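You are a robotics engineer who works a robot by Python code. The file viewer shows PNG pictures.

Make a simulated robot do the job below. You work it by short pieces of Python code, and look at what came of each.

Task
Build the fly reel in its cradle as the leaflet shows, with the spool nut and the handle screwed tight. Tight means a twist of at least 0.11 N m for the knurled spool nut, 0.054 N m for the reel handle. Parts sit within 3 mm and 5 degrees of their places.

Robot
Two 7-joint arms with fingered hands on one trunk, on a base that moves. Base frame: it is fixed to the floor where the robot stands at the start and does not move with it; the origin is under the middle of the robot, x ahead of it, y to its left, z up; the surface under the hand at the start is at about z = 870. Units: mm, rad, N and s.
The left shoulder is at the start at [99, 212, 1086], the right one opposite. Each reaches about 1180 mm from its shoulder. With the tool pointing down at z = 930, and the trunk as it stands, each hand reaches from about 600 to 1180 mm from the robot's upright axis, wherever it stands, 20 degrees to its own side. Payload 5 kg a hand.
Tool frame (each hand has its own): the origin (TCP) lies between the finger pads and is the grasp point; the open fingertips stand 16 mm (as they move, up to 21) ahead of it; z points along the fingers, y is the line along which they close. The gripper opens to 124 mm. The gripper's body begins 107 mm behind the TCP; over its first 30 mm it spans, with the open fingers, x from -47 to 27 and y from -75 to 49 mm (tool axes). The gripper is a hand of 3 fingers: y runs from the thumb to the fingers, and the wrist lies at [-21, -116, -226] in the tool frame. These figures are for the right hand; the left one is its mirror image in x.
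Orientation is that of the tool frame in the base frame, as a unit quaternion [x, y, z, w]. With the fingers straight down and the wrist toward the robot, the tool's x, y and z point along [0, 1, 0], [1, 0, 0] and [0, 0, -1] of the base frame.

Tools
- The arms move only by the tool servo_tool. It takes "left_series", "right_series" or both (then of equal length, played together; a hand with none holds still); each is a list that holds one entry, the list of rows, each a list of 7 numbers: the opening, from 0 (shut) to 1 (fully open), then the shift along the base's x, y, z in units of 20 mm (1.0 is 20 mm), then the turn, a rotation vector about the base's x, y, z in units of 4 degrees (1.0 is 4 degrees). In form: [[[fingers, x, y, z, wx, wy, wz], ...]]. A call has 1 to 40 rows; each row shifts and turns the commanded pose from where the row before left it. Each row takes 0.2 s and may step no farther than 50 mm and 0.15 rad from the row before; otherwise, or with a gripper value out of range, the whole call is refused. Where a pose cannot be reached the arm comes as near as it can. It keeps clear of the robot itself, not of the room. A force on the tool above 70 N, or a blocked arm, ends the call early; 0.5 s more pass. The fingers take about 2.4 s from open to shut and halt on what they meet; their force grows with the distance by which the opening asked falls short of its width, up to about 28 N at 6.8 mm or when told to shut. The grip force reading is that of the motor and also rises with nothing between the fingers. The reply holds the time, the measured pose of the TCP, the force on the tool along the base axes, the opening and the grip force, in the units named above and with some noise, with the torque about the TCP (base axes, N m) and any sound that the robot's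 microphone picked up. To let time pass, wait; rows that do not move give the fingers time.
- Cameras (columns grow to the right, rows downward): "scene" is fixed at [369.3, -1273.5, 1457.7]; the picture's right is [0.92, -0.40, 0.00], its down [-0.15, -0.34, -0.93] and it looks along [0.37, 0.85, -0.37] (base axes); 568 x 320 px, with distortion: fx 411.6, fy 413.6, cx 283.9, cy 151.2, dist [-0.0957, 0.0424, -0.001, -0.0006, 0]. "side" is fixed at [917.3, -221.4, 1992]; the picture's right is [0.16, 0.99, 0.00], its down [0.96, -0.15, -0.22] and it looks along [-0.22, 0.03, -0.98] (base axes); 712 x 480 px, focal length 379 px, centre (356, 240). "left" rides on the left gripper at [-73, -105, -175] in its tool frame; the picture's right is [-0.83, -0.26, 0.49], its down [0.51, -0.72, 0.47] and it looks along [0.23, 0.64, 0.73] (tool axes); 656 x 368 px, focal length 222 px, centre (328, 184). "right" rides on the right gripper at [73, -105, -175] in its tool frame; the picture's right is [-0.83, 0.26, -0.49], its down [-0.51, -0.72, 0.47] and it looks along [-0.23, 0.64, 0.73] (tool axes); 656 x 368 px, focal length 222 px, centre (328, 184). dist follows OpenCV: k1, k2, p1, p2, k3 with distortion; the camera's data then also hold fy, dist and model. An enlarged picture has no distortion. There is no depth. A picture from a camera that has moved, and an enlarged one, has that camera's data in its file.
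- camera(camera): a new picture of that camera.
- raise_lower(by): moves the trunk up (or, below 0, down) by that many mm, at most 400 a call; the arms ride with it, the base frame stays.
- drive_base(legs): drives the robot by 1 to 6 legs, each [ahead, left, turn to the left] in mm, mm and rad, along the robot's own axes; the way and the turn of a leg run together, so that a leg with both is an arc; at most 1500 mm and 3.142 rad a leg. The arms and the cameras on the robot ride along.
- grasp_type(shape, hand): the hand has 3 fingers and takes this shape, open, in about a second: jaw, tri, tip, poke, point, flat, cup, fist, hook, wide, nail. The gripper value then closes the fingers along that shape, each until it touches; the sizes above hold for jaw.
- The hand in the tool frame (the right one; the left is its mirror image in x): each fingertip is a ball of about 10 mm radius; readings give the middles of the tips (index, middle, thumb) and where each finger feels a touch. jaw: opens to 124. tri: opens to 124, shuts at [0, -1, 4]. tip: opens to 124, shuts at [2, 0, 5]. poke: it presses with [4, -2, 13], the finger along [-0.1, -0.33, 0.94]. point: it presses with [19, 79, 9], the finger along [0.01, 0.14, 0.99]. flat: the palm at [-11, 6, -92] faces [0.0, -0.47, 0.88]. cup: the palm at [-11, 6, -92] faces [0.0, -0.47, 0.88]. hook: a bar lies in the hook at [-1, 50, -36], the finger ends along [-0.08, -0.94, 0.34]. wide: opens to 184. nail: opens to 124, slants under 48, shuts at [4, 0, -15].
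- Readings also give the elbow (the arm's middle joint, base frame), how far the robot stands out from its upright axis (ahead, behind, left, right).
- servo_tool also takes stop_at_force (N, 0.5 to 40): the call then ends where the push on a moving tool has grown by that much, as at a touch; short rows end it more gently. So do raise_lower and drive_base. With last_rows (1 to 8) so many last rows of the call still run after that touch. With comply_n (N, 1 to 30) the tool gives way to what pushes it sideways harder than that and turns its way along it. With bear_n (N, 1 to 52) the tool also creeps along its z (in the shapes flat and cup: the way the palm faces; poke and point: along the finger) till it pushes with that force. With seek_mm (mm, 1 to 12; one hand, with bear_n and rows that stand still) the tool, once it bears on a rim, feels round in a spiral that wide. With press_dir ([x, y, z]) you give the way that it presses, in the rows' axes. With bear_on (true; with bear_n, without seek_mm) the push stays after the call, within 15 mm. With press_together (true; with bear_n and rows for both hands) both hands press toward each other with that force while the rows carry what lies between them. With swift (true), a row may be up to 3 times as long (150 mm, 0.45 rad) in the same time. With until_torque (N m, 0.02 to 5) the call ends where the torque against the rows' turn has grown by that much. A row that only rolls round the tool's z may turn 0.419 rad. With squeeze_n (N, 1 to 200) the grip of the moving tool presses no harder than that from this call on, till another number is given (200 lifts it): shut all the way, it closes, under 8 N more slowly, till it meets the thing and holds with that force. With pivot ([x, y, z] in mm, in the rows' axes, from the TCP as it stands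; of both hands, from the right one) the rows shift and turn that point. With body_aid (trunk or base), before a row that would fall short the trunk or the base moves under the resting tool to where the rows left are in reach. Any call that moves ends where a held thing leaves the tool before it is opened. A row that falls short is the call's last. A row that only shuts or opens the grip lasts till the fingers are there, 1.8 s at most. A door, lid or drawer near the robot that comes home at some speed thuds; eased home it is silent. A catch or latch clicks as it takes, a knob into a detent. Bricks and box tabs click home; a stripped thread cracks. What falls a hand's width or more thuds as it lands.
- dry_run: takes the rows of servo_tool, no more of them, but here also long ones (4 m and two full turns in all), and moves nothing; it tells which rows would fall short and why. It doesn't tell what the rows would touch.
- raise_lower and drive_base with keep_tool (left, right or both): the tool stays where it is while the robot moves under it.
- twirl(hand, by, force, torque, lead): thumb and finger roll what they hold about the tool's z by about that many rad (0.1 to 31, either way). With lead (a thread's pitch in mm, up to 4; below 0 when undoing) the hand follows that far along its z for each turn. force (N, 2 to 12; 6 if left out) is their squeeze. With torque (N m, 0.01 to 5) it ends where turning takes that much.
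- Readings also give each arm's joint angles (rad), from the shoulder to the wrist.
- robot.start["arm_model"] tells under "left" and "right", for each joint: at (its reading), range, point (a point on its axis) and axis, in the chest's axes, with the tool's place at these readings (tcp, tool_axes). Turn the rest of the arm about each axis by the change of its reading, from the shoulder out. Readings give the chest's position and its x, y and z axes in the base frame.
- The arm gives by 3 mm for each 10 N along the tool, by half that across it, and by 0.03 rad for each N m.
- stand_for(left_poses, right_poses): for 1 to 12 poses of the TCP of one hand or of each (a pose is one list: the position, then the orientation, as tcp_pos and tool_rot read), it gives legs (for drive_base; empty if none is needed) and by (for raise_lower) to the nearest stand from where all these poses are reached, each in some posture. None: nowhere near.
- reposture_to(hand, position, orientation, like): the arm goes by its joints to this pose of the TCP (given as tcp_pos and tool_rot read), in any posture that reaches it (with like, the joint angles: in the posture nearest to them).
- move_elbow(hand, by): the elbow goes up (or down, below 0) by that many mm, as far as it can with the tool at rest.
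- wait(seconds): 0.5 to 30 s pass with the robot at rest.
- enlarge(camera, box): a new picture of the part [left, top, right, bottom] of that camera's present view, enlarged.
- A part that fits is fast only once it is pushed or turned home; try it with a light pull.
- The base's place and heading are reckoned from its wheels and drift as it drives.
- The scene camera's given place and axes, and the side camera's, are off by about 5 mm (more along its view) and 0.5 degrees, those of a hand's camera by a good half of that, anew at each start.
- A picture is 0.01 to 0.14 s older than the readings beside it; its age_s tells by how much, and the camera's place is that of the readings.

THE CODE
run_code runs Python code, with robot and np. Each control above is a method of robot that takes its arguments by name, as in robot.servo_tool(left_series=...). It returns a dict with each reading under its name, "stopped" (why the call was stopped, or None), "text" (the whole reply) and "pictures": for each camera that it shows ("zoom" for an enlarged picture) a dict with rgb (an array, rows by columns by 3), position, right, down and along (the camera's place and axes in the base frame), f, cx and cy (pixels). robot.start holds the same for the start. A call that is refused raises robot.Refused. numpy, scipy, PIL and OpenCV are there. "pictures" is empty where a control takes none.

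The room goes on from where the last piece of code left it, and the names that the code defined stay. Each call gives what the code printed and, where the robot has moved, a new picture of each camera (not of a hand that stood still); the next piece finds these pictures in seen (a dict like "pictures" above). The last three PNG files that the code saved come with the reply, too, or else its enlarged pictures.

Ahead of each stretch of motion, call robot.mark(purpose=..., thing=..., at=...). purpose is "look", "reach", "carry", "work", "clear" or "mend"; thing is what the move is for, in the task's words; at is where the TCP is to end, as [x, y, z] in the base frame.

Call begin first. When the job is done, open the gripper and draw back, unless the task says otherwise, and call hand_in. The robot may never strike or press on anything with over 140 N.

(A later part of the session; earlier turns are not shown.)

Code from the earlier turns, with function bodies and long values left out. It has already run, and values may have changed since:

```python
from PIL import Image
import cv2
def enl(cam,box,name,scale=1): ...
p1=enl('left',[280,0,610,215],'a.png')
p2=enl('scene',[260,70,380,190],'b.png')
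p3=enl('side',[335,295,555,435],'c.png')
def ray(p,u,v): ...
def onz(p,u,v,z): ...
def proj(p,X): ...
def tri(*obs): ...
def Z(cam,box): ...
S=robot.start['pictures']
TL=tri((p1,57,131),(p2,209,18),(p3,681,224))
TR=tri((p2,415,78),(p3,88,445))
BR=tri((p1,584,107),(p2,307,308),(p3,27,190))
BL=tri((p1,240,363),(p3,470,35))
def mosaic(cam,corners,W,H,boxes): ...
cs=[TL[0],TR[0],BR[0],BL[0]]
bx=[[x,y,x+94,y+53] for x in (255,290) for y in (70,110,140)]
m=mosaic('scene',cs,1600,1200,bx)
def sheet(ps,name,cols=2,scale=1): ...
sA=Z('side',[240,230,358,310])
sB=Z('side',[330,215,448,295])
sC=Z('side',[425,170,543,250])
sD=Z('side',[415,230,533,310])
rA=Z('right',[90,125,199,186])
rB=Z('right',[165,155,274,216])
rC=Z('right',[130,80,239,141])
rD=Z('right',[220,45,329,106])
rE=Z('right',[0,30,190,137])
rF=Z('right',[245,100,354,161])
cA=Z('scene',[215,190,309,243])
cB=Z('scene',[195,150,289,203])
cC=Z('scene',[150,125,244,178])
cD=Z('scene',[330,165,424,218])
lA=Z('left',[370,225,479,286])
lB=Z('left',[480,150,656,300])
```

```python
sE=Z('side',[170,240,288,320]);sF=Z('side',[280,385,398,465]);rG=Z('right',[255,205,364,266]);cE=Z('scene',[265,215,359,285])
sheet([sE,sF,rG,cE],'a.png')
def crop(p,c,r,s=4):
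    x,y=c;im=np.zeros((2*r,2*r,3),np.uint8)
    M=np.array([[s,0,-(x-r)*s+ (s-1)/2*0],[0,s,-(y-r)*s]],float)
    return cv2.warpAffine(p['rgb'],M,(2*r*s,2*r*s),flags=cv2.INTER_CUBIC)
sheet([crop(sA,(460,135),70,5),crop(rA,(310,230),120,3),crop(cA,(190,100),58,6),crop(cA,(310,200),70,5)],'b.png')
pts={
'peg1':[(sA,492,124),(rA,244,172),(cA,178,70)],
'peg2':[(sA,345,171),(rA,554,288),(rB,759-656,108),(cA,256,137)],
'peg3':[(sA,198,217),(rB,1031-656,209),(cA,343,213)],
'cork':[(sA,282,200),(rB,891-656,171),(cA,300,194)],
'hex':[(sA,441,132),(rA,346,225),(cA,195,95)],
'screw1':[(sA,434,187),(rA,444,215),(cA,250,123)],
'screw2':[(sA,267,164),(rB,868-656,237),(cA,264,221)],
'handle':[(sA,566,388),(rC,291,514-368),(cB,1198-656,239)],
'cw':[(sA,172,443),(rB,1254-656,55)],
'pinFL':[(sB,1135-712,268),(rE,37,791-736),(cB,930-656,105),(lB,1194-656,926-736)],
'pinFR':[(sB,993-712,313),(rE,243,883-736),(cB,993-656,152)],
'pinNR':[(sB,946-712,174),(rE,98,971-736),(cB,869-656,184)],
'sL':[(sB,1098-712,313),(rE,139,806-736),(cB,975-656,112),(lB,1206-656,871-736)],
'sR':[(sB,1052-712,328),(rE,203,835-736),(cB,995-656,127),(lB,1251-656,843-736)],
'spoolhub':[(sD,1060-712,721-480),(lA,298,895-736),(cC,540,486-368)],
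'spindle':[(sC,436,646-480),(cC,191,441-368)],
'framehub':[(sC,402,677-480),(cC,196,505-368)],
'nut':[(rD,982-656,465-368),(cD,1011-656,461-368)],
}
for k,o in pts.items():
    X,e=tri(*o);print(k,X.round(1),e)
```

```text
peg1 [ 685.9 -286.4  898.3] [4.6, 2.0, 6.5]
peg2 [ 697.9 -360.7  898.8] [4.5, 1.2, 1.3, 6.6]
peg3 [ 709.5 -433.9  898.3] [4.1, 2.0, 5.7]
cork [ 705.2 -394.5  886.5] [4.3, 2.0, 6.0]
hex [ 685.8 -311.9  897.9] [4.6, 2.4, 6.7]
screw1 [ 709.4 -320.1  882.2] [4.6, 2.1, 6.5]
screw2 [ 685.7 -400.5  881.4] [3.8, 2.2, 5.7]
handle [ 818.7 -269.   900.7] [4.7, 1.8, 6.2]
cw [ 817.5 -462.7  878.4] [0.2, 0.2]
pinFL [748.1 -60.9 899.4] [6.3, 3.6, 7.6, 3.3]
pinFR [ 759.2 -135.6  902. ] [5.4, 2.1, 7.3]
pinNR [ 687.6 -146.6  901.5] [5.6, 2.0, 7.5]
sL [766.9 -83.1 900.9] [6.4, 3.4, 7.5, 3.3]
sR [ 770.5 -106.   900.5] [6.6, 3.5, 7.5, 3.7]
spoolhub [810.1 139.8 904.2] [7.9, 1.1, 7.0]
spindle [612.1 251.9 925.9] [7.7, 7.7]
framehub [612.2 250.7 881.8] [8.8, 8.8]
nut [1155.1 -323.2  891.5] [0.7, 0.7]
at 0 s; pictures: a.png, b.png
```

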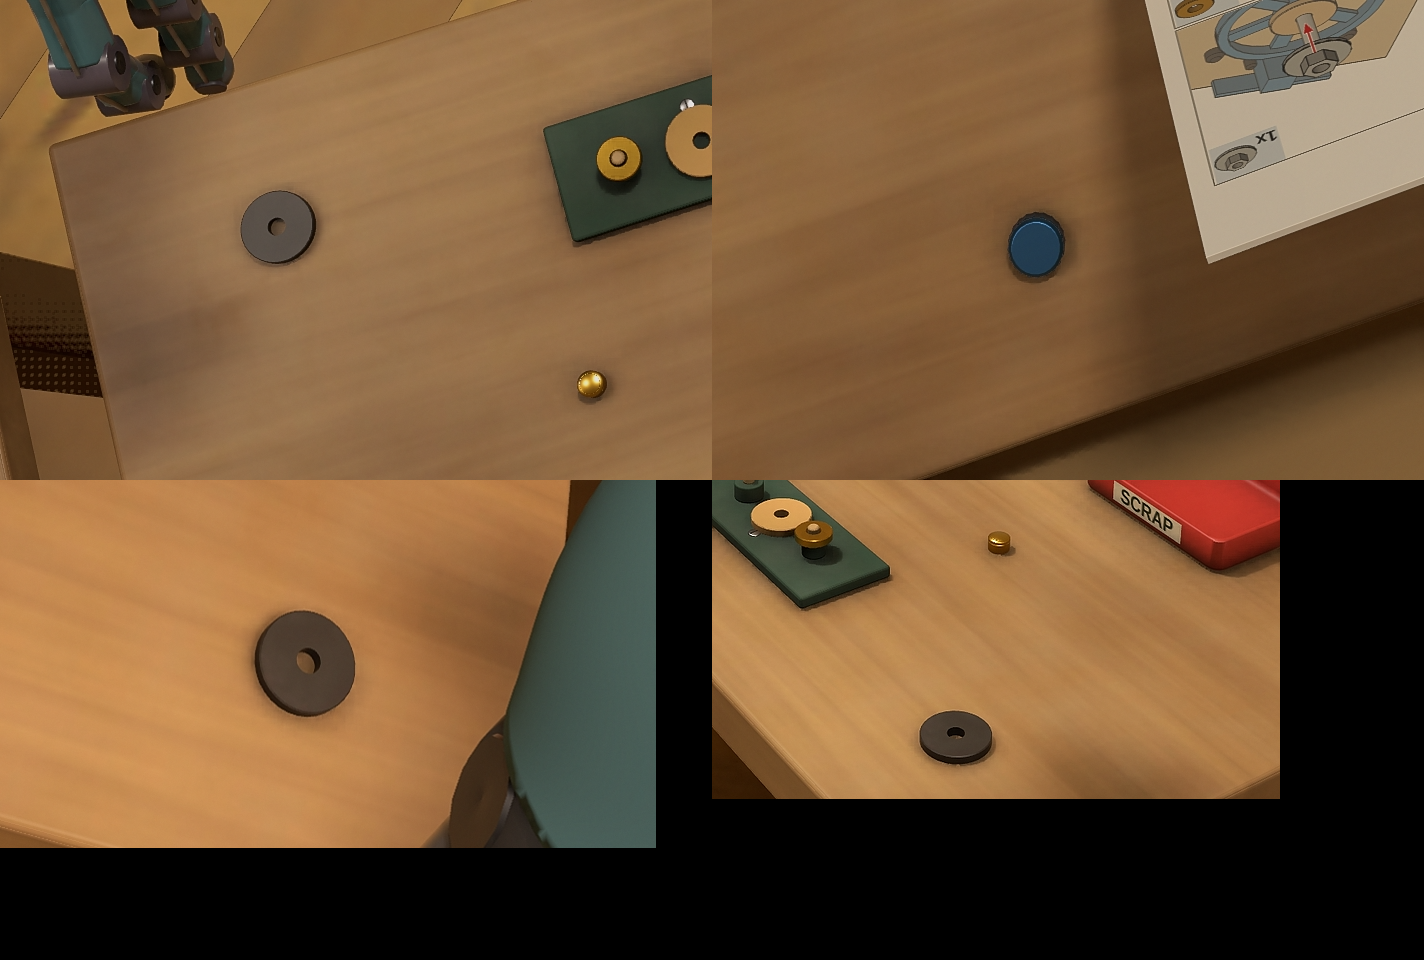

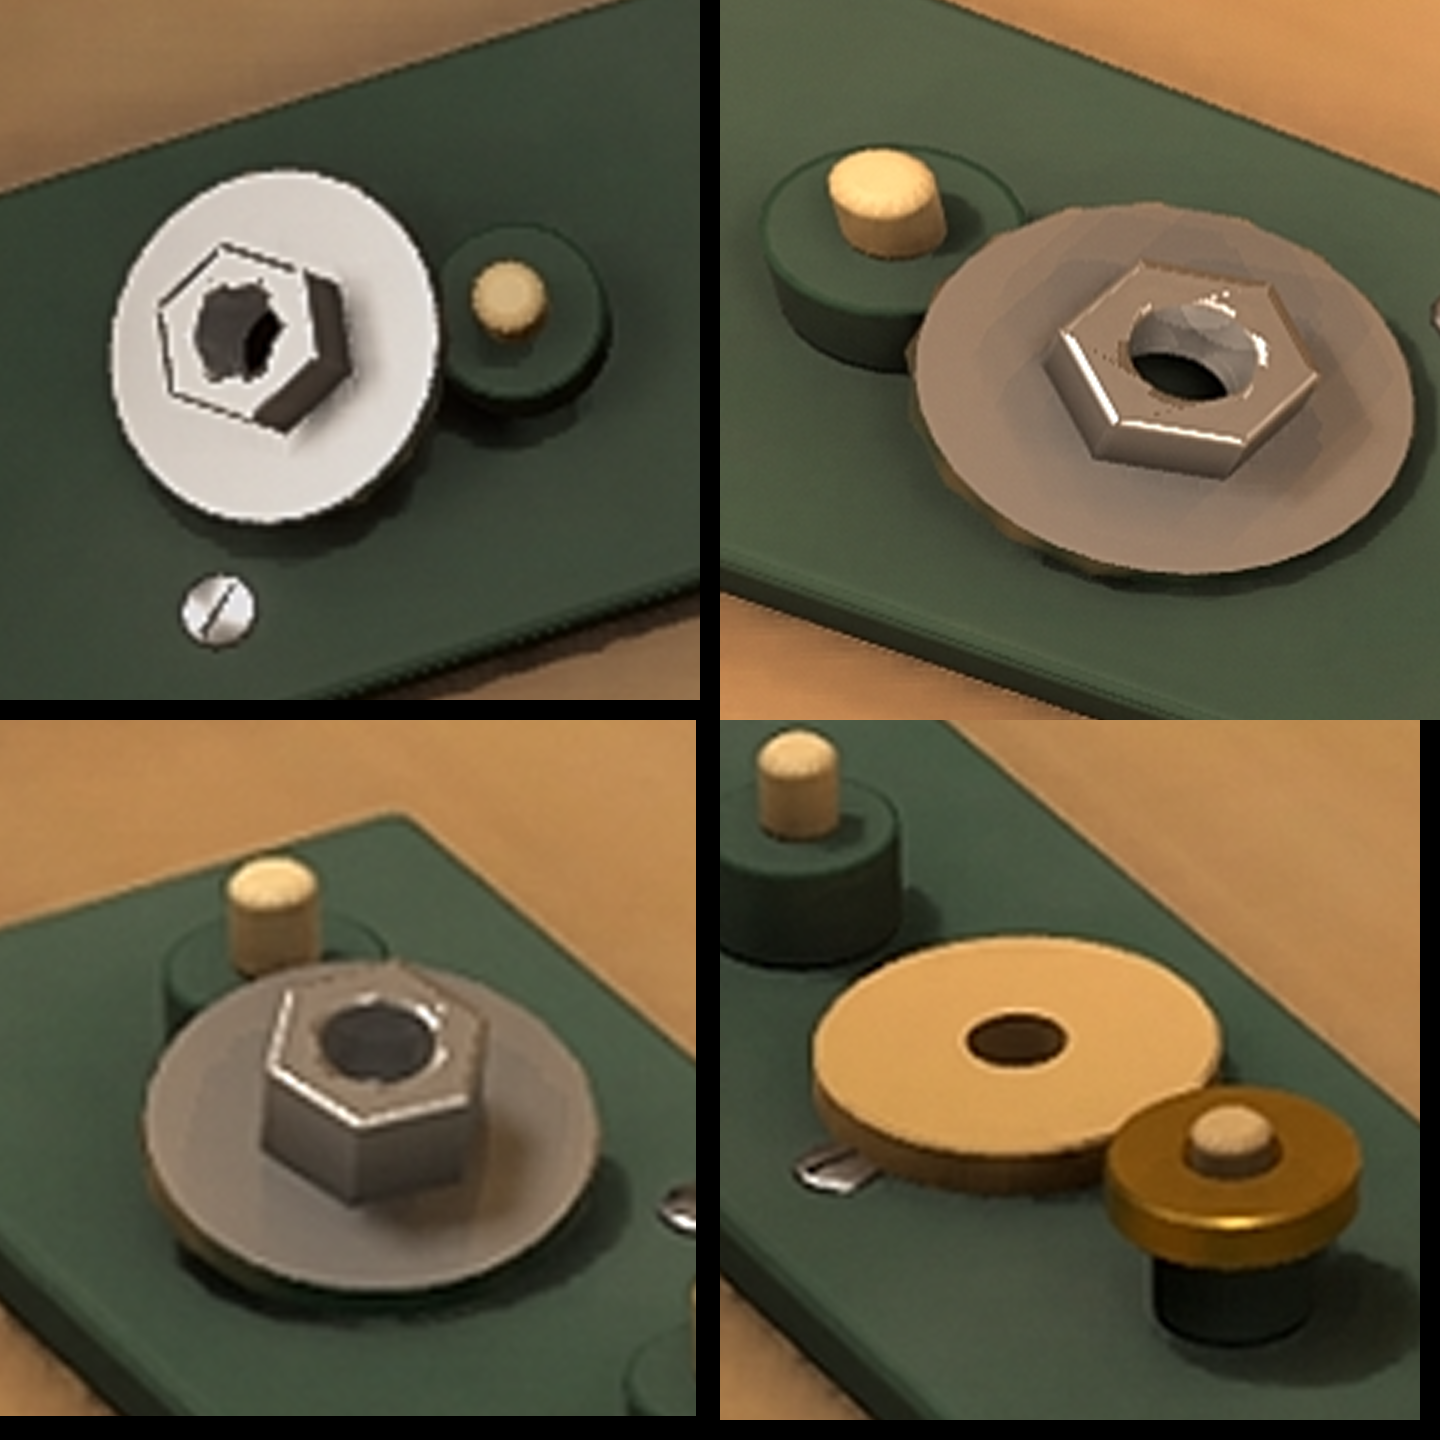

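```python
from scipy.spatial.transform import Rotation as Rot
from scipy.optimize import least_squares
np.set_printoptions(suppress=True,precision=2,linewidth=160)
CAMS=['side','scene','left','right']
CAL={c:np.zeros(6) for c in CAMS}
def camof(p):
    if 'cam' in p: return p['cam']
    pos=np.array(p['position'])
    for c in CAMS:
        if np.linalg.norm(pos-S[c]['position'])<3: return c
def Rm(p):
    R=np.stack([p['right'],p['down'],p['along']],1);u,s,vt=np.linalg.svd(R);return u@vt
def cor(p,c=None,extra=None):
    c=CAL[camof(p)] if c is None else c
    if extra is not None: c=c+extra
    R=Rm(p);R2=R@Rot.from_rotvec(c[3:]).as_matrix()
    q=dict(p);q['position']=np.array(p['position'])+R@c[:3];q['right'],q['down'],q['along']=R2.T
    q['cam']=camof(p)
    return q
def Z(cam,box):
    p=robot.enlarge(camera=cam,box=[int(round(b)) for b in box])['pictures']['zoom'];p['cam']=cam;return p
def grid(p,c,r,s=4,step=10,marks=None):
    x,y=c
    M=np.array([[s,0,-(x-r)*s],[0,s,-(y-r)*s]],float)
    im=cv2.warpAffine(p['rgb'],M,(2*r*s,2*r*s),flags=cv2.INTER_CUBIC)
    for g in range(int(np.ceil((x-r)/step))*step,x+r,step):
        X=int((g-(x-r))*s);cv2.line(im,(X,0),(X,6),(0,255,255),1);cv2.putText(im,str(g),(X-10,16),0,0.33,(0,255,255),1)
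    for g in range(int(np.ceil((y-r)/step))*step,y+r,step):
        Y=int((g-(y-r))*s);cv2.line(im,(0,Y),(6,Y),(0,255,255),1);cv2.putText(im,str(g),(8,Y+4),0,0.33,(0,255,255),1)
    if marks is not None:
        for m in np.atleast_2d(marks):
            cv2.circle(im,(int(round((m[0]-(x-r))*s)),int(round((m[1]-(y-r))*s))),1,(255,0,255),-1)
    return im
OBS={k:list(v) for k,v in pts.items()}
OBS['grey']=[(sE,277,226),(rG,308,660-480),(cE,956-712,732-480)]
OBS['cw'].append((cE,999-712,537-480))
OBS['nut'].append((sF,1036-712,248))
OBS['tabR']=[(sB,881-712,278),(rE,314,1012-736),(cB,974-656,241)]
OBS['tabL']=[(sB,1191-712,179),(lB,1179-656,1055-736)]
OBS['pinNL']=[(sB,1086-712,129)]
OBS['stud']=[(sD,1005-712,673-480),(lA,437,959-736)]
OBS['cwpin']=[(sD,1113-712,769-480),(lA,180,841-736)]
OBS['TL']=[(p1,57,131),(p2,209,18),(p3,681,224)]
OBS['TR']=[(p2,415,78),(p3,88,443)]
OBS['BR']=[(p1,584,107),(p2,307,308),(p3,27,190)]
OBS['BL']=[(p1,240,363),(p3,470,35)]
ZPRI={}
def bundle(verbose=True,sig=1.2):
    names=[k for k in OBS if len(OBS[k])>=2]
    for k in names:
        for o in OBS[k]: o[0]['cam']=camof(o[0])
    groups={}
    for k in names:
        for o in OBS[k]:
            if o[0]['cam'] in('left','right'): groups.setdefault((o[0]['cam'],)+tuple(np.round(o[0]['position'],1)),len(groups))
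    G=len(groups)
    X0=np.array([tri(*[(cor(p),u,v) for p,u,v in OBS[k]])[0] for k in names])
    x0=np.r_[np.concatenate([CAL[c] for c in CAMS]),np.zeros(6*G),X0.ravel()]
    sg={'side':[4,4,7,.007,.007,.007],'scene':[4,4,7,.007,.007,.007],'left':[2,2,3,.004,.004,.004],'right':[2,2,3,.004,.004,.004]}
    byp={}
    for i,k in enumerate(names):
        for p,u,v in OBS[k]: byp.setdefault(id(p),[p,[],[]]);byp[id(p)][1].append(i);byp[id(p)][2].append((u,v))
    def f(x,det=False):
        C={c:x[6*i:6*i+6] for i,c in enumerate(CAMS)};E=x[24:24+6*G].reshape(-1,6);X=x[24+6*G:].reshape(-1,3)
        r=[];D={}
        for p,ii,uv in byp.values():
            c=p['cam'];e=E[groups[(c,)+tuple(np.round(p['position'],1))]] if c in('left','right') else None
            d=proj(cor(p,C[c],e),X[ii])-np.array(uv);r.append(d.ravel()/sig)
            for i,dd in zip(ii,d): D.setdefault(names[i],[]).append((c[:2],round(float(np.linalg.norm(dd)),1)))
        for c in CAMS: r.append(C[c]/np.array(sg[c]))
        r.append((E/np.array([.25,.25,.25,.0008,.0008,.0008])).ravel())
        for k,(z,s) in ZPRI.items():
            if k in names: r.append([(X[names.index(k),2]-z)/s])
        return D if det else np.concatenate(r)
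    s=least_squares(f,x0,loss='soft_l1',f_scale=2,x_scale='jac')
    for i,c in enumerate(CAMS): CAL[c]=s.x[6*i:6*i+6].copy()
    X=s.x[24+6*G:].reshape(-1,3);D=f(s.x,True)
    P={k:X[i] for i,k in enumerate(names)}
    if verbose:
        for c in CAMS: print(c,CAL[c][:3],np.degrees(CAL[c][3:]))
        for k in names: print(k,P[k],D[k])
    return P
P=bundle()
```

```text
side [ 2.2   0.35 -1.78] [ 0.2  -0.08 -0.14]
scene [1.02 0.67 1.41] [-0.18  0.32  0.1 ]
left [-0.42 -2.19 -1.56] [ 0.   -0.05 -0.39]
right [-1.52  1.8   0.15] [-0.09 -0.01  0.07]
peg1 [ 686.6  -286.45  894.49] [('si', 0.3), ('ri', 0.2), ('sc', 0.5)]
peg2 [ 698.28 -360.59  894.51] [('si', 1.0), ('ri', 0.5), ('sc', 0.4), ('ri', 0.4)]
peg3 [ 710.16 -434.68  894.25] [('si', 0.3), ('sc', 0.1), ('ri', 0.2)]
cork [ 705.85 -395.08  882.45] [('si', 0.3), ('sc', 0.1), ('ri', 0.2)]
hex [ 686.62 -312.27  894.11] [('si', 0.7), ('ri', 0.5), ('sc', 0.7)]
screw1 [ 710.27 -320.26  878.18] [('si', 0.2), ('ri', 0.4), ('sc', 0.6)]
screw2 [ 686.4  -401.06  877.51] [('si', 1.3), ('sc', 0.9), ('ri', 0.8)]
handle [ 820.22 -268.93  895.95] [('si', 0.5), ('ri', 0.0), ('sc', 0.5)]
cw [ 814.99 -462.34  876.93] [('si', 0.5), ('ri', 0.4), ('sc', 0.4)]
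pinFL [749.42 -62.87 897.54] [('sc', 0.7), ('si', 0.2), ('ri', 0.5), ('le', 0.6)]
pinFR [ 760.5  -135.02  897.76] [('sc', 0.2), ('si', 0.1), ('ri', 0.2)]
pinNR [ 688.46 -146.27  897.73] [('sc', 0.3), ('si', 0.7), ('ri', 0.5)]
sL [768.24 -85.05 899.18] [('sc', 0.4), ('si', 0.9), ('ri', 0.3), ('le', 0.4)]
sR [ 771.86 -107.96  898.95] [('sc', 0.7), ('si', 1.0), ('ri', 0.1), ('le', 0.5)]
spoolhub [812.84 139.08 900.22] [('si', 0.3), ('le', 0.1), ('sc', 0.5)]
spindle [614.57 252.07 922.82] [('sc', 1.1), ('si', 0.8)]
framehub [614.81 250.66 878.54] [('sc', 1.0), ('si', 0.8)]
nut [1168.63 -320.17  880.82] [('ri', 0.9), ('sc', 0.0), ('si', 0.8)]
grey [ 714.29 -608.42  874.7 ] [('sc', 0.4), ('si', 0.8), ('ri', 0.7)]
tabR [ 731.29 -185.23  874.55] [('sc', 0.8), ('si', 0.4), ('ri', 0.7)]
tabL [706.27 -23.86 876.64] [('si', 0.8), ('le', 0.5)]
stud [785.8  117.89 900.82] [('si', 0.5), ('le', 0.2)]
cwpin [839.25 159.7  898.52] [('si', 0.0), ('le', 0.0)]
TL [1051.07  173.73 1135.47] [('le', 0.5), ('sc', 0.6), ('si', 0.3)]
TR [1123.57 -239.1  1134.41] [('sc', 0.3), ('si', 0.1)]
BR [ 975.6  -265.44  876.15] [('le', 0.5), ('sc', 0.3), ('si', 0.4)]
BL [903.77 146.77 878.44] [('le', 1.1), ('si', 0.8)]
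at 0 s; pictures: none, as the robot has not moved
```

```python
def plane(p,c,e1,e2,r,s=6,step=10,circles=(),marks=()):
    # picture: right=e1, up=e2
    q=cor(p);n=int(2*r*s);a=(np.arange(n)-n/2)/s
    A,B=np.meshgrid(a,-a);c=np.array(c,float);e1=np.array(e1,float);e2=np.array(e2,float)
    X=c+A[...,None]*e1+B[...,None]*e2
    uv=proj(q,X).astype(np.float32)
    im=cv2.remap(p['rgb'],uv[...,0],uv[...,1],cv2.INTER_CUBIC)
    for g in range(-int(r//step)*step,int(r)+1,step):
        k=int(round(n/2+g*s));cv2.line(im,(k,0),(k,7),(0,255,255),1);cv2.putText(im,str(g),(k-8,18),0,0.35,(0,255,255),1)
        k2=int(round(n/2-g*s));cv2.line(im,(0,k2),(7,k2),(0,255,255),1);cv2.putText(im,str(g),(9,k2+4),0,0.35,(0,255,255),1)
    cv2.drawMarker(im,(n//2,n//2),(255,0,255),cv2.MARKER_CROSS,9,1)
    for rr in circles:
        for t in np.linspace(0,2*np.pi,48,endpoint=False): cv2.circle(im,(int(round(n/2+rr*s*np.cos(t))),int(round(n/2+rr*s*np.sin(t)))),0,(0,255,0),-1)
    for m in marks:
        m=np.array(m,float)-c;cv2.drawMarker(im,(int(round(n/2+m@e1*s)),int(round(n/2-m@e2*s))),(255,0,0),cv2.MARKER_CROSS,7,1)
    return im
def top(p,c,r,s=6,**k):  # up = +x, right = -y
    return plane(p,c,[0,-1,0],[1,0,0],r,s,**k)
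def elev(p,c,r,s=6,**k):
    d=np.array(c)-cor(p)['position'];d[2]=0;d/=np.linalg.norm(d)
    return plane(p,c,[d[1],-d[0],0],[0,0,1],r,s,**k)
sheet([top(sC,[614.8,250.7,877],75,5),top(sB,[724,-104.5,897.7],75,5),top(sD,[812.8,139,892],50,7),top(lA,[812.8,139,892],50,7)],'a.png')
cC2=Z('scene',[135,125,229,178]);cS=Z('scene',[195,120,289,173])
sheet([elev(cC2,[614.8,250.7,900],70,5),elev(cS,[812.8,139,890],50,7),elev(cB,[820.2,-268.9,885],25,14,step=5),elev(cE,[815,-462.3,875],25,14,step=5)],'b.png')
```

```text
at 0 s; pictures: a.png, b.png
```

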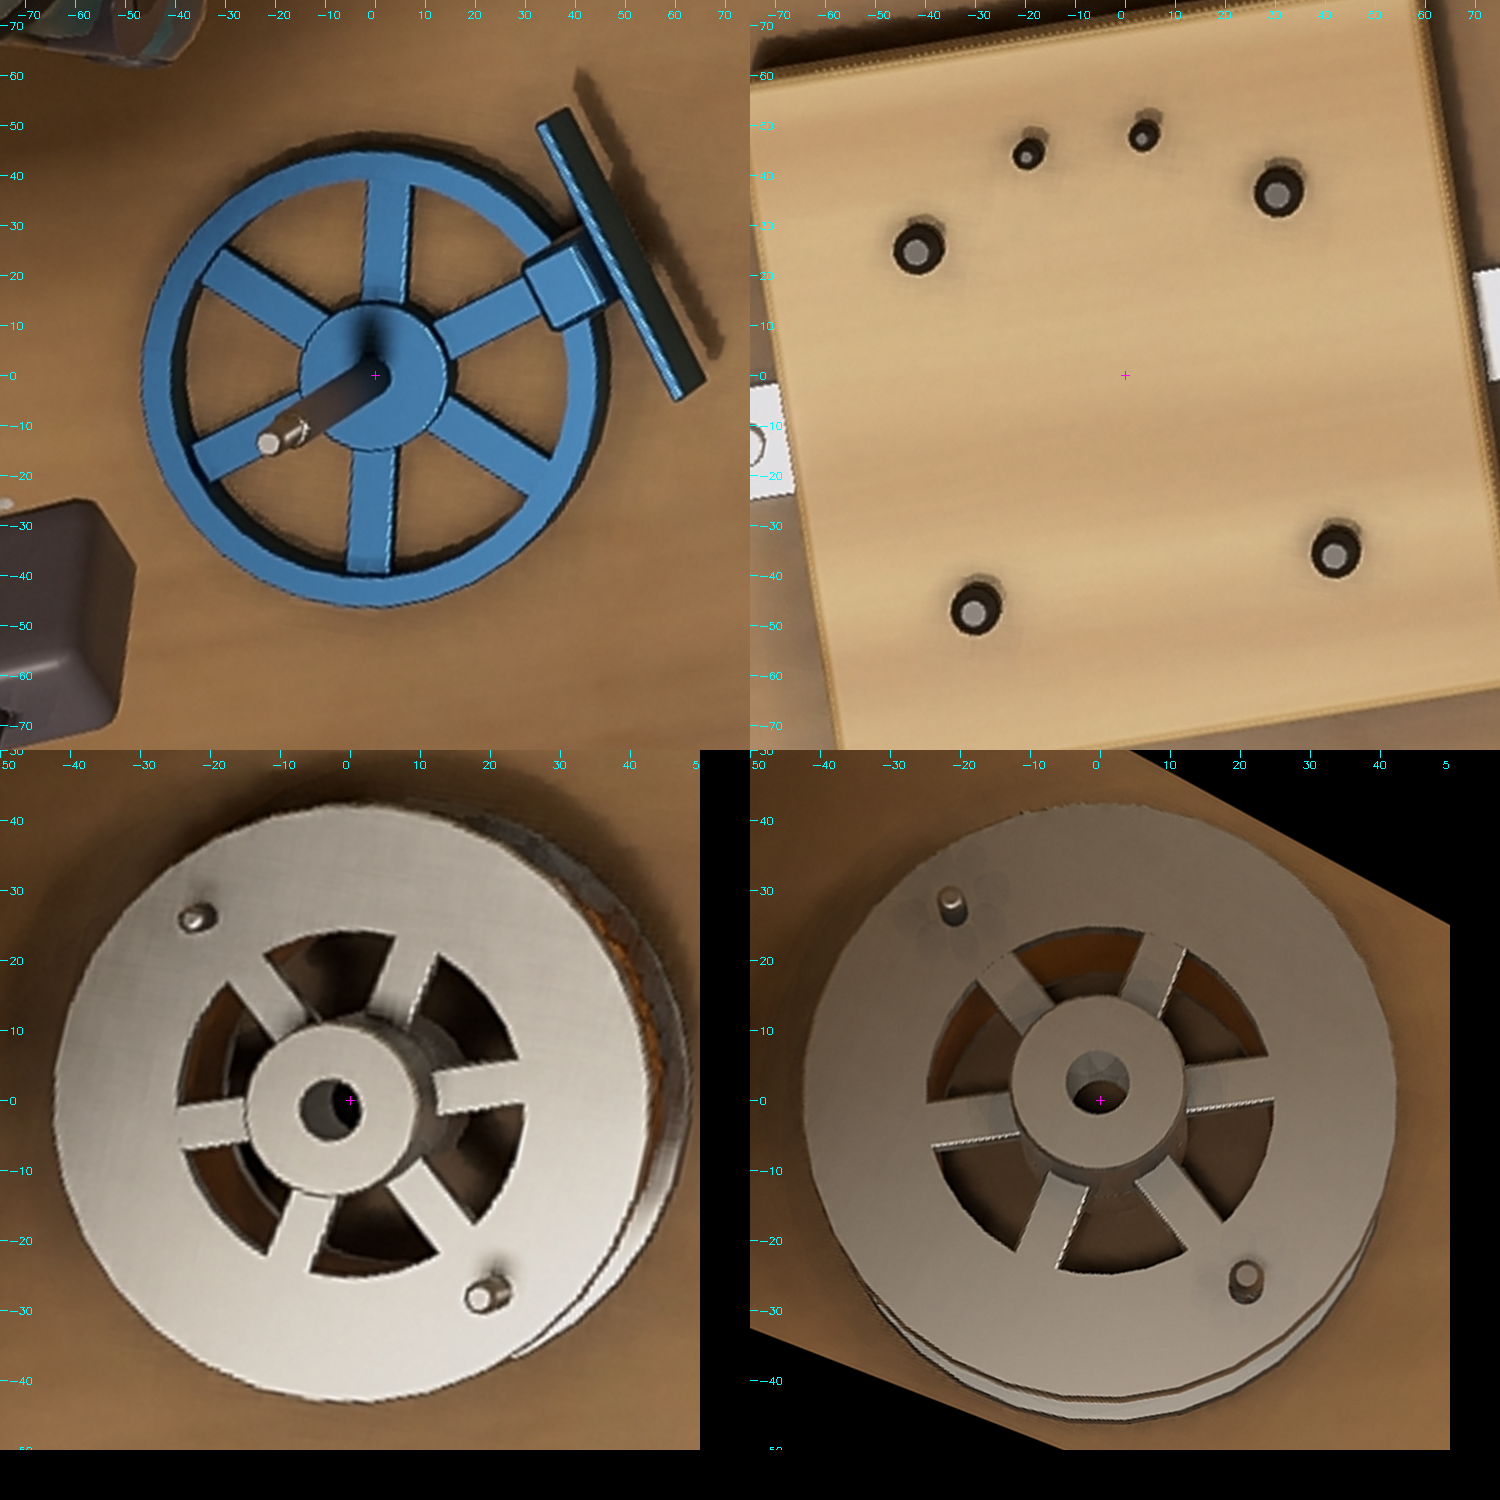

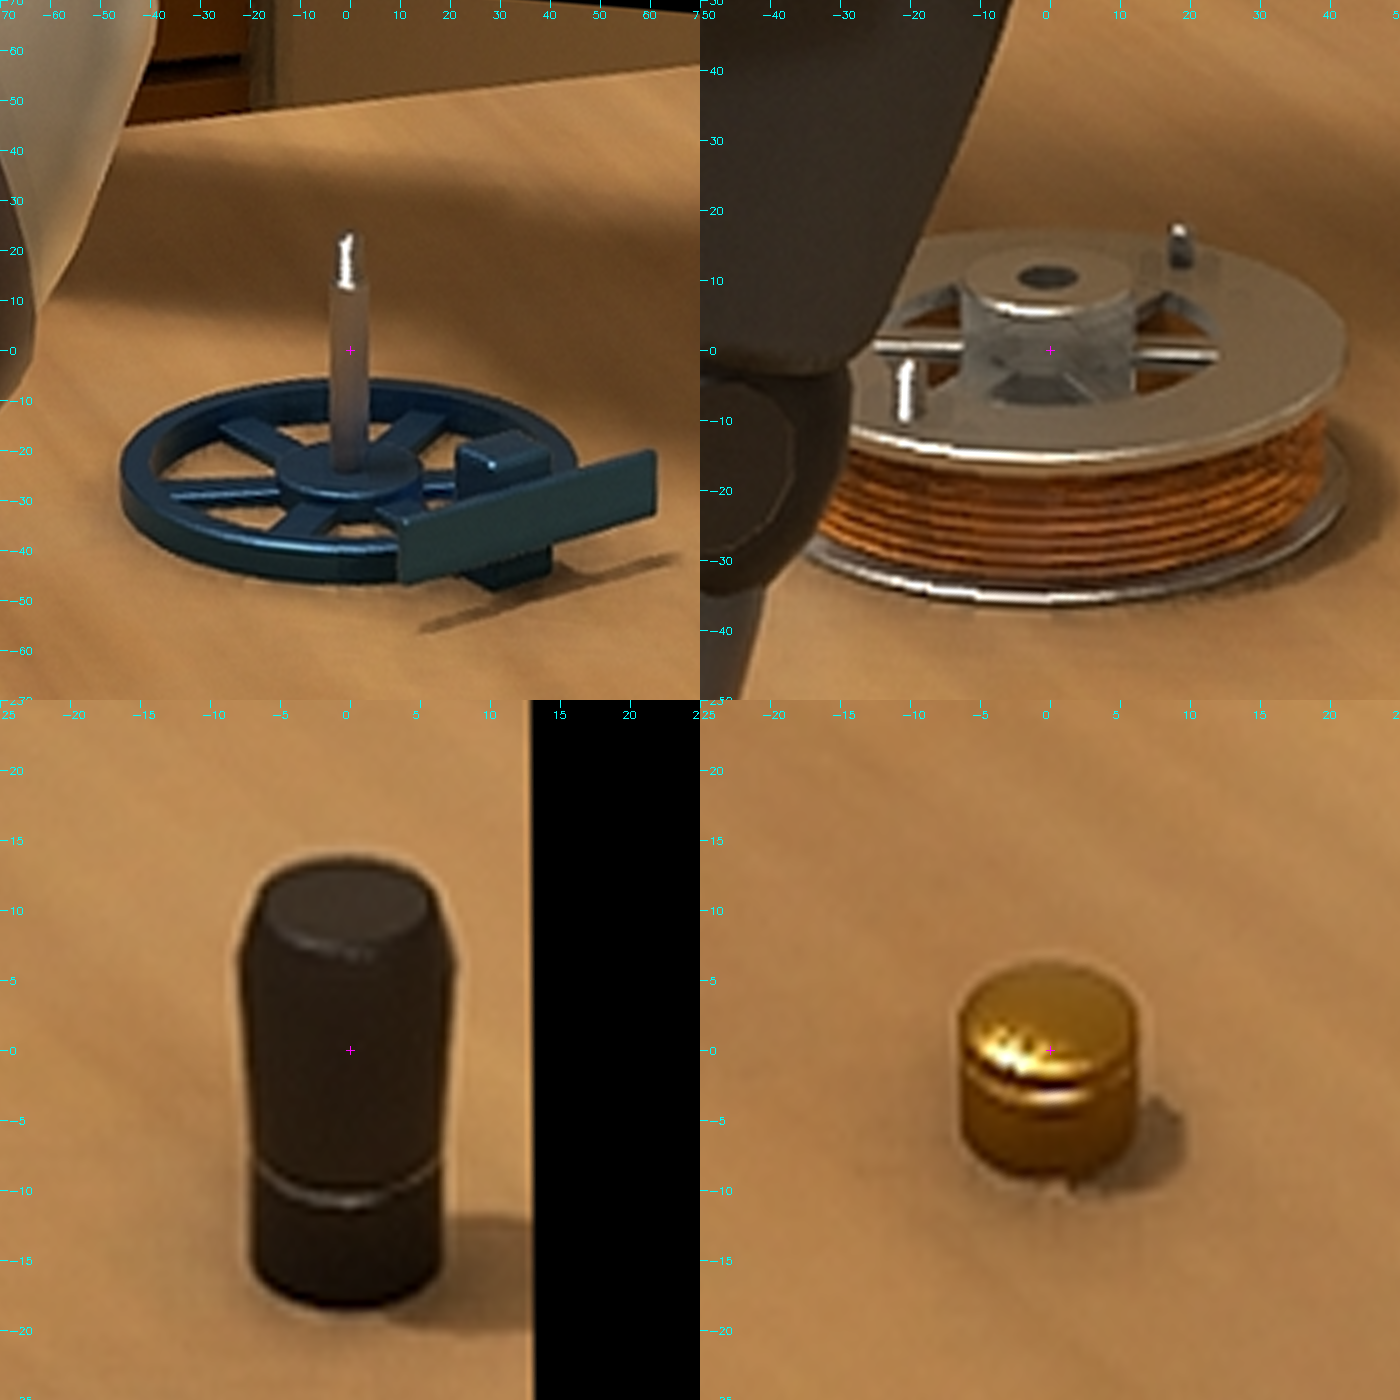

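```python
R0=np.array([[0,1,0],[1,0,0],[0,0,-1.]])
def RY(deg,tilt=None):
    R=Rot.from_euler('z',deg,degrees=True).as_matrix()@R0
    if tilt is not None: R=Rot.from_rotvec(np.radians(tilt)).as_matrix()@R
    return R
def Q(R): return Rot.from_matrix(R).as_quat().tolist()
ST=dict(robot.start)
def pose(h): return np.array(ST[h+'_tcp_pos'],float),Rot.from_quat(ST[h+'_tool_rot']).as_matrix()
def yawof(R): return np.degrees(np.arctan2(R[1,1],R[0,1]))
def mkrows(p0,Ra,way,R1,g0,g1,n=None,vmax=40,wmax=0.12,rot_span=(0,1),g_span=(0,1),ease=True):
    # smooth Bezier path from p0 by control points 'way' (last = goal)
    C=np.array([p0]+[np.array(w,float) for w in way])
    t=np.linspace(0,1,400);from scipy.special import comb
    k=len(C)-1;B=sum(comb(k,i)*(t**i*(1-t)**(k-i))[:,None]*C[i] for i in range(k+1))
    L=np.r_[0,np.cumsum(np.linalg.norm(np.diff(B,axis=0),axis=1))]
    rv=Rot.from_matrix(R1@Ra.T).as_rotvec();ang=np.linalg.norm(rv)
    def build(n):
        u=np.linspace(0,1,n+1);s=(0.35*u+0.65*(0.5-0.5*np.cos(np.pi*u))) if ease else u
        Pp=np.stack([np.interp(s*L[-1],L,B[:,j]) for j in range(3)],1) if L[-1]>1e-6 else np.repeat(C[:1],n+1,0)
        a=np.clip((s-rot_span[0])/(rot_span[1]-rot_span[0]),0,1);g=np.clip((u-g_span[0])/(g_span[1]-g_span[0]),0,1)
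        return Pp,a,g
    if n is None:
        n=2
        while True:
            Pp,a,g=build(n)
            if np.linalg.norm(np.diff(Pp,axis=0),axis=1).max()<=vmax and (np.diff(a)*ang).max()<=wmax: break
            n+=1
    Pp,a,g=build(n)
    return [[float(g0+(g1-g0)*g[i+1])]+((Pp[i+1]-Pp[i])/20).tolist()+(np.degrees(rv*(a[i+1]-a[i]))/4).tolist() for i in range(n)]
def dry(h,poses,p0=None):
    p,R=pose(h);rows=[]
    for q,R1 in poses:
        q=np.array(q,float);rows.append([0.5]+((q-p)/20).tolist()+(np.degrees(Rot.from_matrix(R1@R.T).as_rotvec())/4).tolist());p,R=q,R1
    r=robot.dry_run(**{h+'_series':[rows]});return r['text']
print(dry('left',[([615,251,960],RY(-64)),([615,251,905],RY(-64)),([615,251,960],RY(-64)),([718,-104,980],RY(9)),([718,-104,925],RY(9))]))
print(dry('left',[([615,251,960],RY(-40)),([615,251,905],RY(-40)),([615,251,960],RY(-40)),([718,-104,980],RY(33)),([718,-104,925],RY(33))]))
print(dry('left',[([813,139,960],RY(-50)),([813,139,885],RY(-50)),([813,139,980],RY(-50)),([718,-104,980],RY(12)),([718,-104,915],RY(12))]))
print(dry('right',[([706,-395,950],RY(20)),([706,-395,880],RY(20)),([706,-395,950],RY(20)),([718,-104,980],RY(20)),([718,-104,905],RY(20))]))
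print(dry('right',[([1168,-320,950],RY(0)),([1168,-320,880],RY(0))]))
print(robot.stand_for(right_poses=[[1168,-320,880]+Q(RY(0)),[718,-104,940]+Q(RY(20))])['text'])
```

```text
every row is in reach
left fingertips at the last pose, as now bent (base frame): [[790.0, -101.0, 921.0], [787.0, -77.0, 920.0], [647.0, -115.0, 923.0]]
every row is in reach
left fingertips at the last pose, as now bent (base frame): [[782.0, -73.0, 921.0], [770.0, -51.0, 920.0], [658.0, -143.0, 923.0]]
every row is in reach
left fingertips at the last pose, as now bent (base frame): [[789.0, -98.0, 911.0], [785.0, -73.0, 910.0], [648.0, -119.0, 913.0]]
every row is in reach
right fingertips at the last pose, as now bent (base frame): [[782.0, -71.0, 901.0], [791.0, -94.0, 900.0], [650.0, -128.0, 903.0]]
right hand would fall short: row 1, 2 (row 1: joint 2 at its end (1 is at the shoulder); short by 115.0 mm and 0.0 rad; no clear posture reaches the last pose from here; it does with the base 100.0 mm ahead and 0.0 to the left and the trunk moved by -150.0; with body_aid the robot looks for a place from which the rows are in reach)
right fingertips at the last pose, as now bent (base frame): [[1239.0, -310.0, 876.0], [1240.0, -335.0, 875.0], [1096.0, -319.0, 878.0]]
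legs: [[225.0, -150.0, 0.0]]
by: 0.0
at 0 s; pictures: scene, side
```

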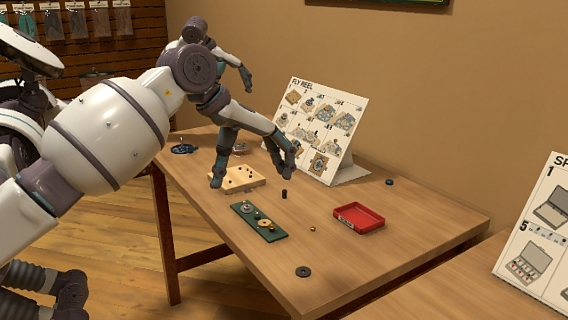

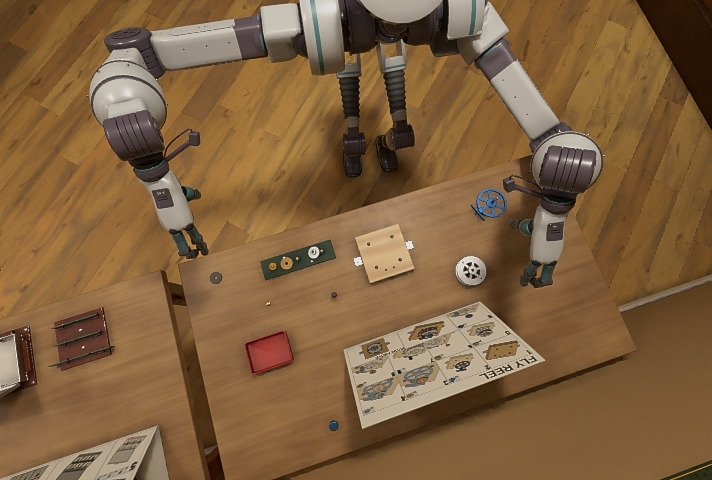

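```python
GR={'left':1.0,'right':1.0}
LOG=[]
def upd(r,h=None,quiet=False):
    ST.update({k:v for k,v in r.items() if k!='pictures'});LOG.append({k:v for k,v in r.items() if k!='pictures'})
    if not quiet:
        for hh in ([h] if h else ['left','right']):
            p,R=pose(hh)
            print(hh,'t',r.get('clock'),'pos',p,'yaw %.1f'%yawof(R),'z-axis',R[:,2].round(3).tolist(),'F',ST[hh+'_ft_force'],'M',ST[hh+'_moment'],'gap',ST[hh+'_finger_gap'],'gf',ST[hh+'_finger_force'])
            print('   tips',ST[hh+'_fingertips'],'q',ST[hh+'_joint angles'])
        known=('clock','left_','right_','trunk travel','robot x','stands out','chest ')
        ex=[l for l in r['text'].split('\n') if not l.startswith(known) or 'touch' in l or 'mean' in l]
        print('   stopped:',r.get('stopped'),'|',ex)
    return r
def go(h,way,R1=None,g=None,hold=0,kw={},**k):
    p,R=pose(h);R1=R if R1 is None else R1;g=GR[h] if g is None else g
    rows=mkrows(p,R,way,R1,GR[h],g,**k)+[[g,0,0,0,0,0,0]]*hold
    GR[h]=g
    return upd(robot.servo_tool(**{h+'_series':[rows]},**kw),h)
robot.mark(purpose='reach',thing='reel frame',at=[615,251,908])
upd(robot.grasp_type(shape='tip',hand='left'),'left')
r=go('left',[[680,235,1070],[615,251,1020],[615,251,965]],RY(-64),g=0.30)
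print(r['text'])
```

```text
left t 0.9 pos [ 807.2  199.8 1094.9] yaw 0.0 z-axis [0.0, 0.0, -1.0] F [0.0, 0.8, -0.6] M [0.01, 0.0, 0.01] gap 119.0 gf 0.0
   tips [[-1.4, 66.6, 3.8], [13.2, -4.2, -50.4], [0.6, -71.3, 2.0]] q [1.868, 0.52, -0.51, 1.775, 0.773, -2.011, 0.606]
   stopped: None | []
left t 4.0 pos [615.5 251.5 965.6] yaw -64.0 z-axis [0.003, 0.003, -1.0] F [0.9, 0.1, -0.2] M [0.01, 0.01, 0.02] gap 38.6 gf 2.8
   tips [[-0.8, 28.2, 5.4], [12.4, -5.4, -57.1], [-0.3, -30.1, 3.6]] q [1.494, 1.037, -0.428, 2.107, 1.667, -1.541, -0.222]
   stopped: None | ["left joints allow a turn about the tool's z of: [2.967, -2.967]"]
clock: 4.0
left_tcp_pos: [615.5, 251.5, 965.6]
left_tool_rot: [0.974, 0.225, 0.002, -0.001]
left_ft_force: [0.9, 0.1, -0.2]
left_moment: [0.01, 0.01, 0.02]
left_finger_gap: 38.6
left_finger_force: 2.8
left_shape: tip
left_fingertips: [[-0.8, 28.2, 5.4], [12.4, -5.4, -57.1], [-0.3, -30.1, 3.6]]
left_joint angles: [1.494, 1.037, -0.428, 2.107, 1.667, -1.541, -0.222]
left_elbow: [316.4, 614.5, 941.8]
right_tcp_pos: [616.0, -560.5, 1105.9]
right_tool_rot: [0.707, 0.707, -0.001, -0.001]
right_ft_force: [-0.1, 0.2, 0.0]
right_moment: [0.0, 0.01, -0.01]
right_finger_gap: 123.7
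right_finger_force: 0.0
right_shape: jaw
right_fingertips: [[8.9, 70.8, 3.6], [-15.9, 72.0, 5.5], [0.6, -71.9, 1.9]]
right_joint angles: [0.686, 1.593, 0.48, 1.89, 1.553, -1.459, 0.332]
right_elbow: [125.6, -690.1, 1114.7]
left joints allow a turn about the tool's z of: [2.967, -2.967]
trunk travel left (down, up): [-275.0, 288.0]
robot x, y, heading: [0.1, -1.7, 0.0]
stands out: [712.0, 297.0, 713.0, 764.0]
chest position: [83.3, -0.3, 1098.0]
chest axes: [[0.8071, 0.0, -0.5904], [0.0, 1.0, 0.0], [0.5904, 0.0, 0.8071]]
at 4 s; pictures: scene, left, side
```

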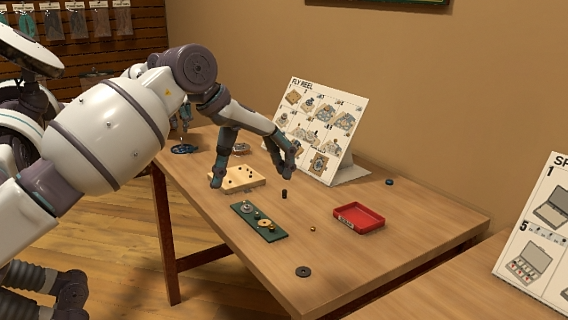

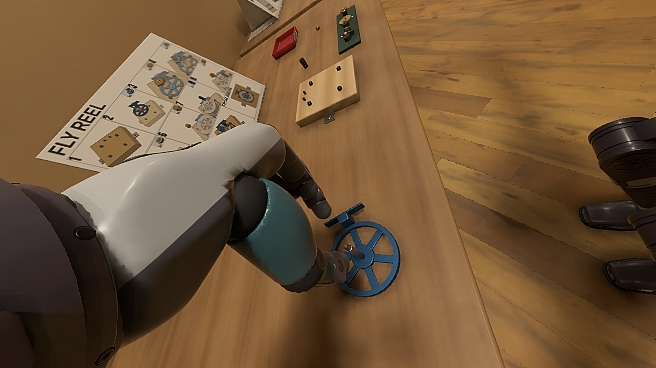

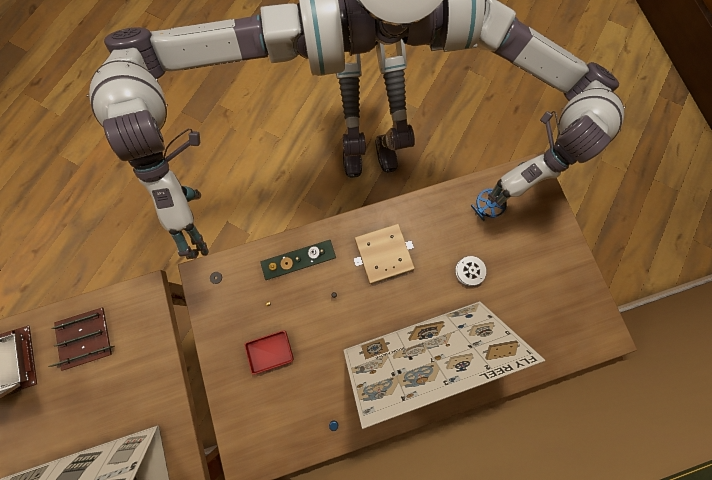

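```python
def Zat(cam,X,w=None):
    full=robot.camera(camera=cam)['pictures'][cam];full['cam']=cam
    H,W=full['rgb'].shape[:2];w=W/6 if w is None else w;h=w*H/W
    u,v=proj(cor(full),X);x=np.clip(u-w/2,0,W-w);y=np.clip(v-h/2,0,H-h)
    return Z(cam,[x,y,x+w,y+h])
def over(p,names=None,pts=None):
    im=p['rgb'].copy();q=cor(p)
    D={k:P[k] for k in (names or [])};D.update(pts or {})
    for k,X in D.items():
        u,v=proj(q,X)
        if 0<u<im.shape[1] and 0<v<im.shape[0]:
            cv2.drawMarker(im,(int(round(u)),int(round(v))),(255,0,255),cv2.MARKER_CROSS,5,1);print(k,round(u,1),round(v,1))
    return im
def tips(h):
    p,R=pose(h);return [p+R@np.array(t) for t in ST[h+'_fingertips']]
l1=Zat('left',[614.6,251,890],150);l2=Zat('left',[718,-104,895],130);l3=Zat('left',[700,-360,890]);l4=Zat('left',[615,251,950]);c1=Zat('scene',[615,251,935])
t=tips('left')
sheet([over(l1,['spindle','framehub']),over(l2,list(P)),over(l3,list(P)),over(l4,pts={'i':t[0],'t':t[2]}),over(c1,['spindle'],pts={'i':t[0],'t':t[2]})],'a.png')
sheet([top(l1,[614.8,250.7,877],70,6,circles=(15,40,46)),top(l2,[718.3,-104.6,897.7],70,6,marks=[P[k] for k in ['pinFL','pinFR','pinNR','sL','sR']])],'b.png')
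```

```text
spindle 277.3 155.1
framehub 343.8 192.2
handle 208.3 49.2
pinFL 246.8 269.1
pinFR 254.3 167.5
pinNR 395.0 90.9
sL 218.8 244.9
sR 222.1 213.3
tabR 347.9 116.9
tabL 345.9 340.9
BR 26.3 183.1
peg1 336.1 195.7
peg2 328.6 116.7
peg3 321.8 48.7
cork 332.6 112.5
hex 342.3 163.2
screw1 311.4 214.6
screw2 376.1 95.7
handle 68.0 350.7
cw 165.7 159.7
i 259.1 30.0
t 344.4 339.6
spindle 287.2 177.6
i 309.5 132.7
t 254.7 111.6
at 4 s; pictures: a.png, b.png
```

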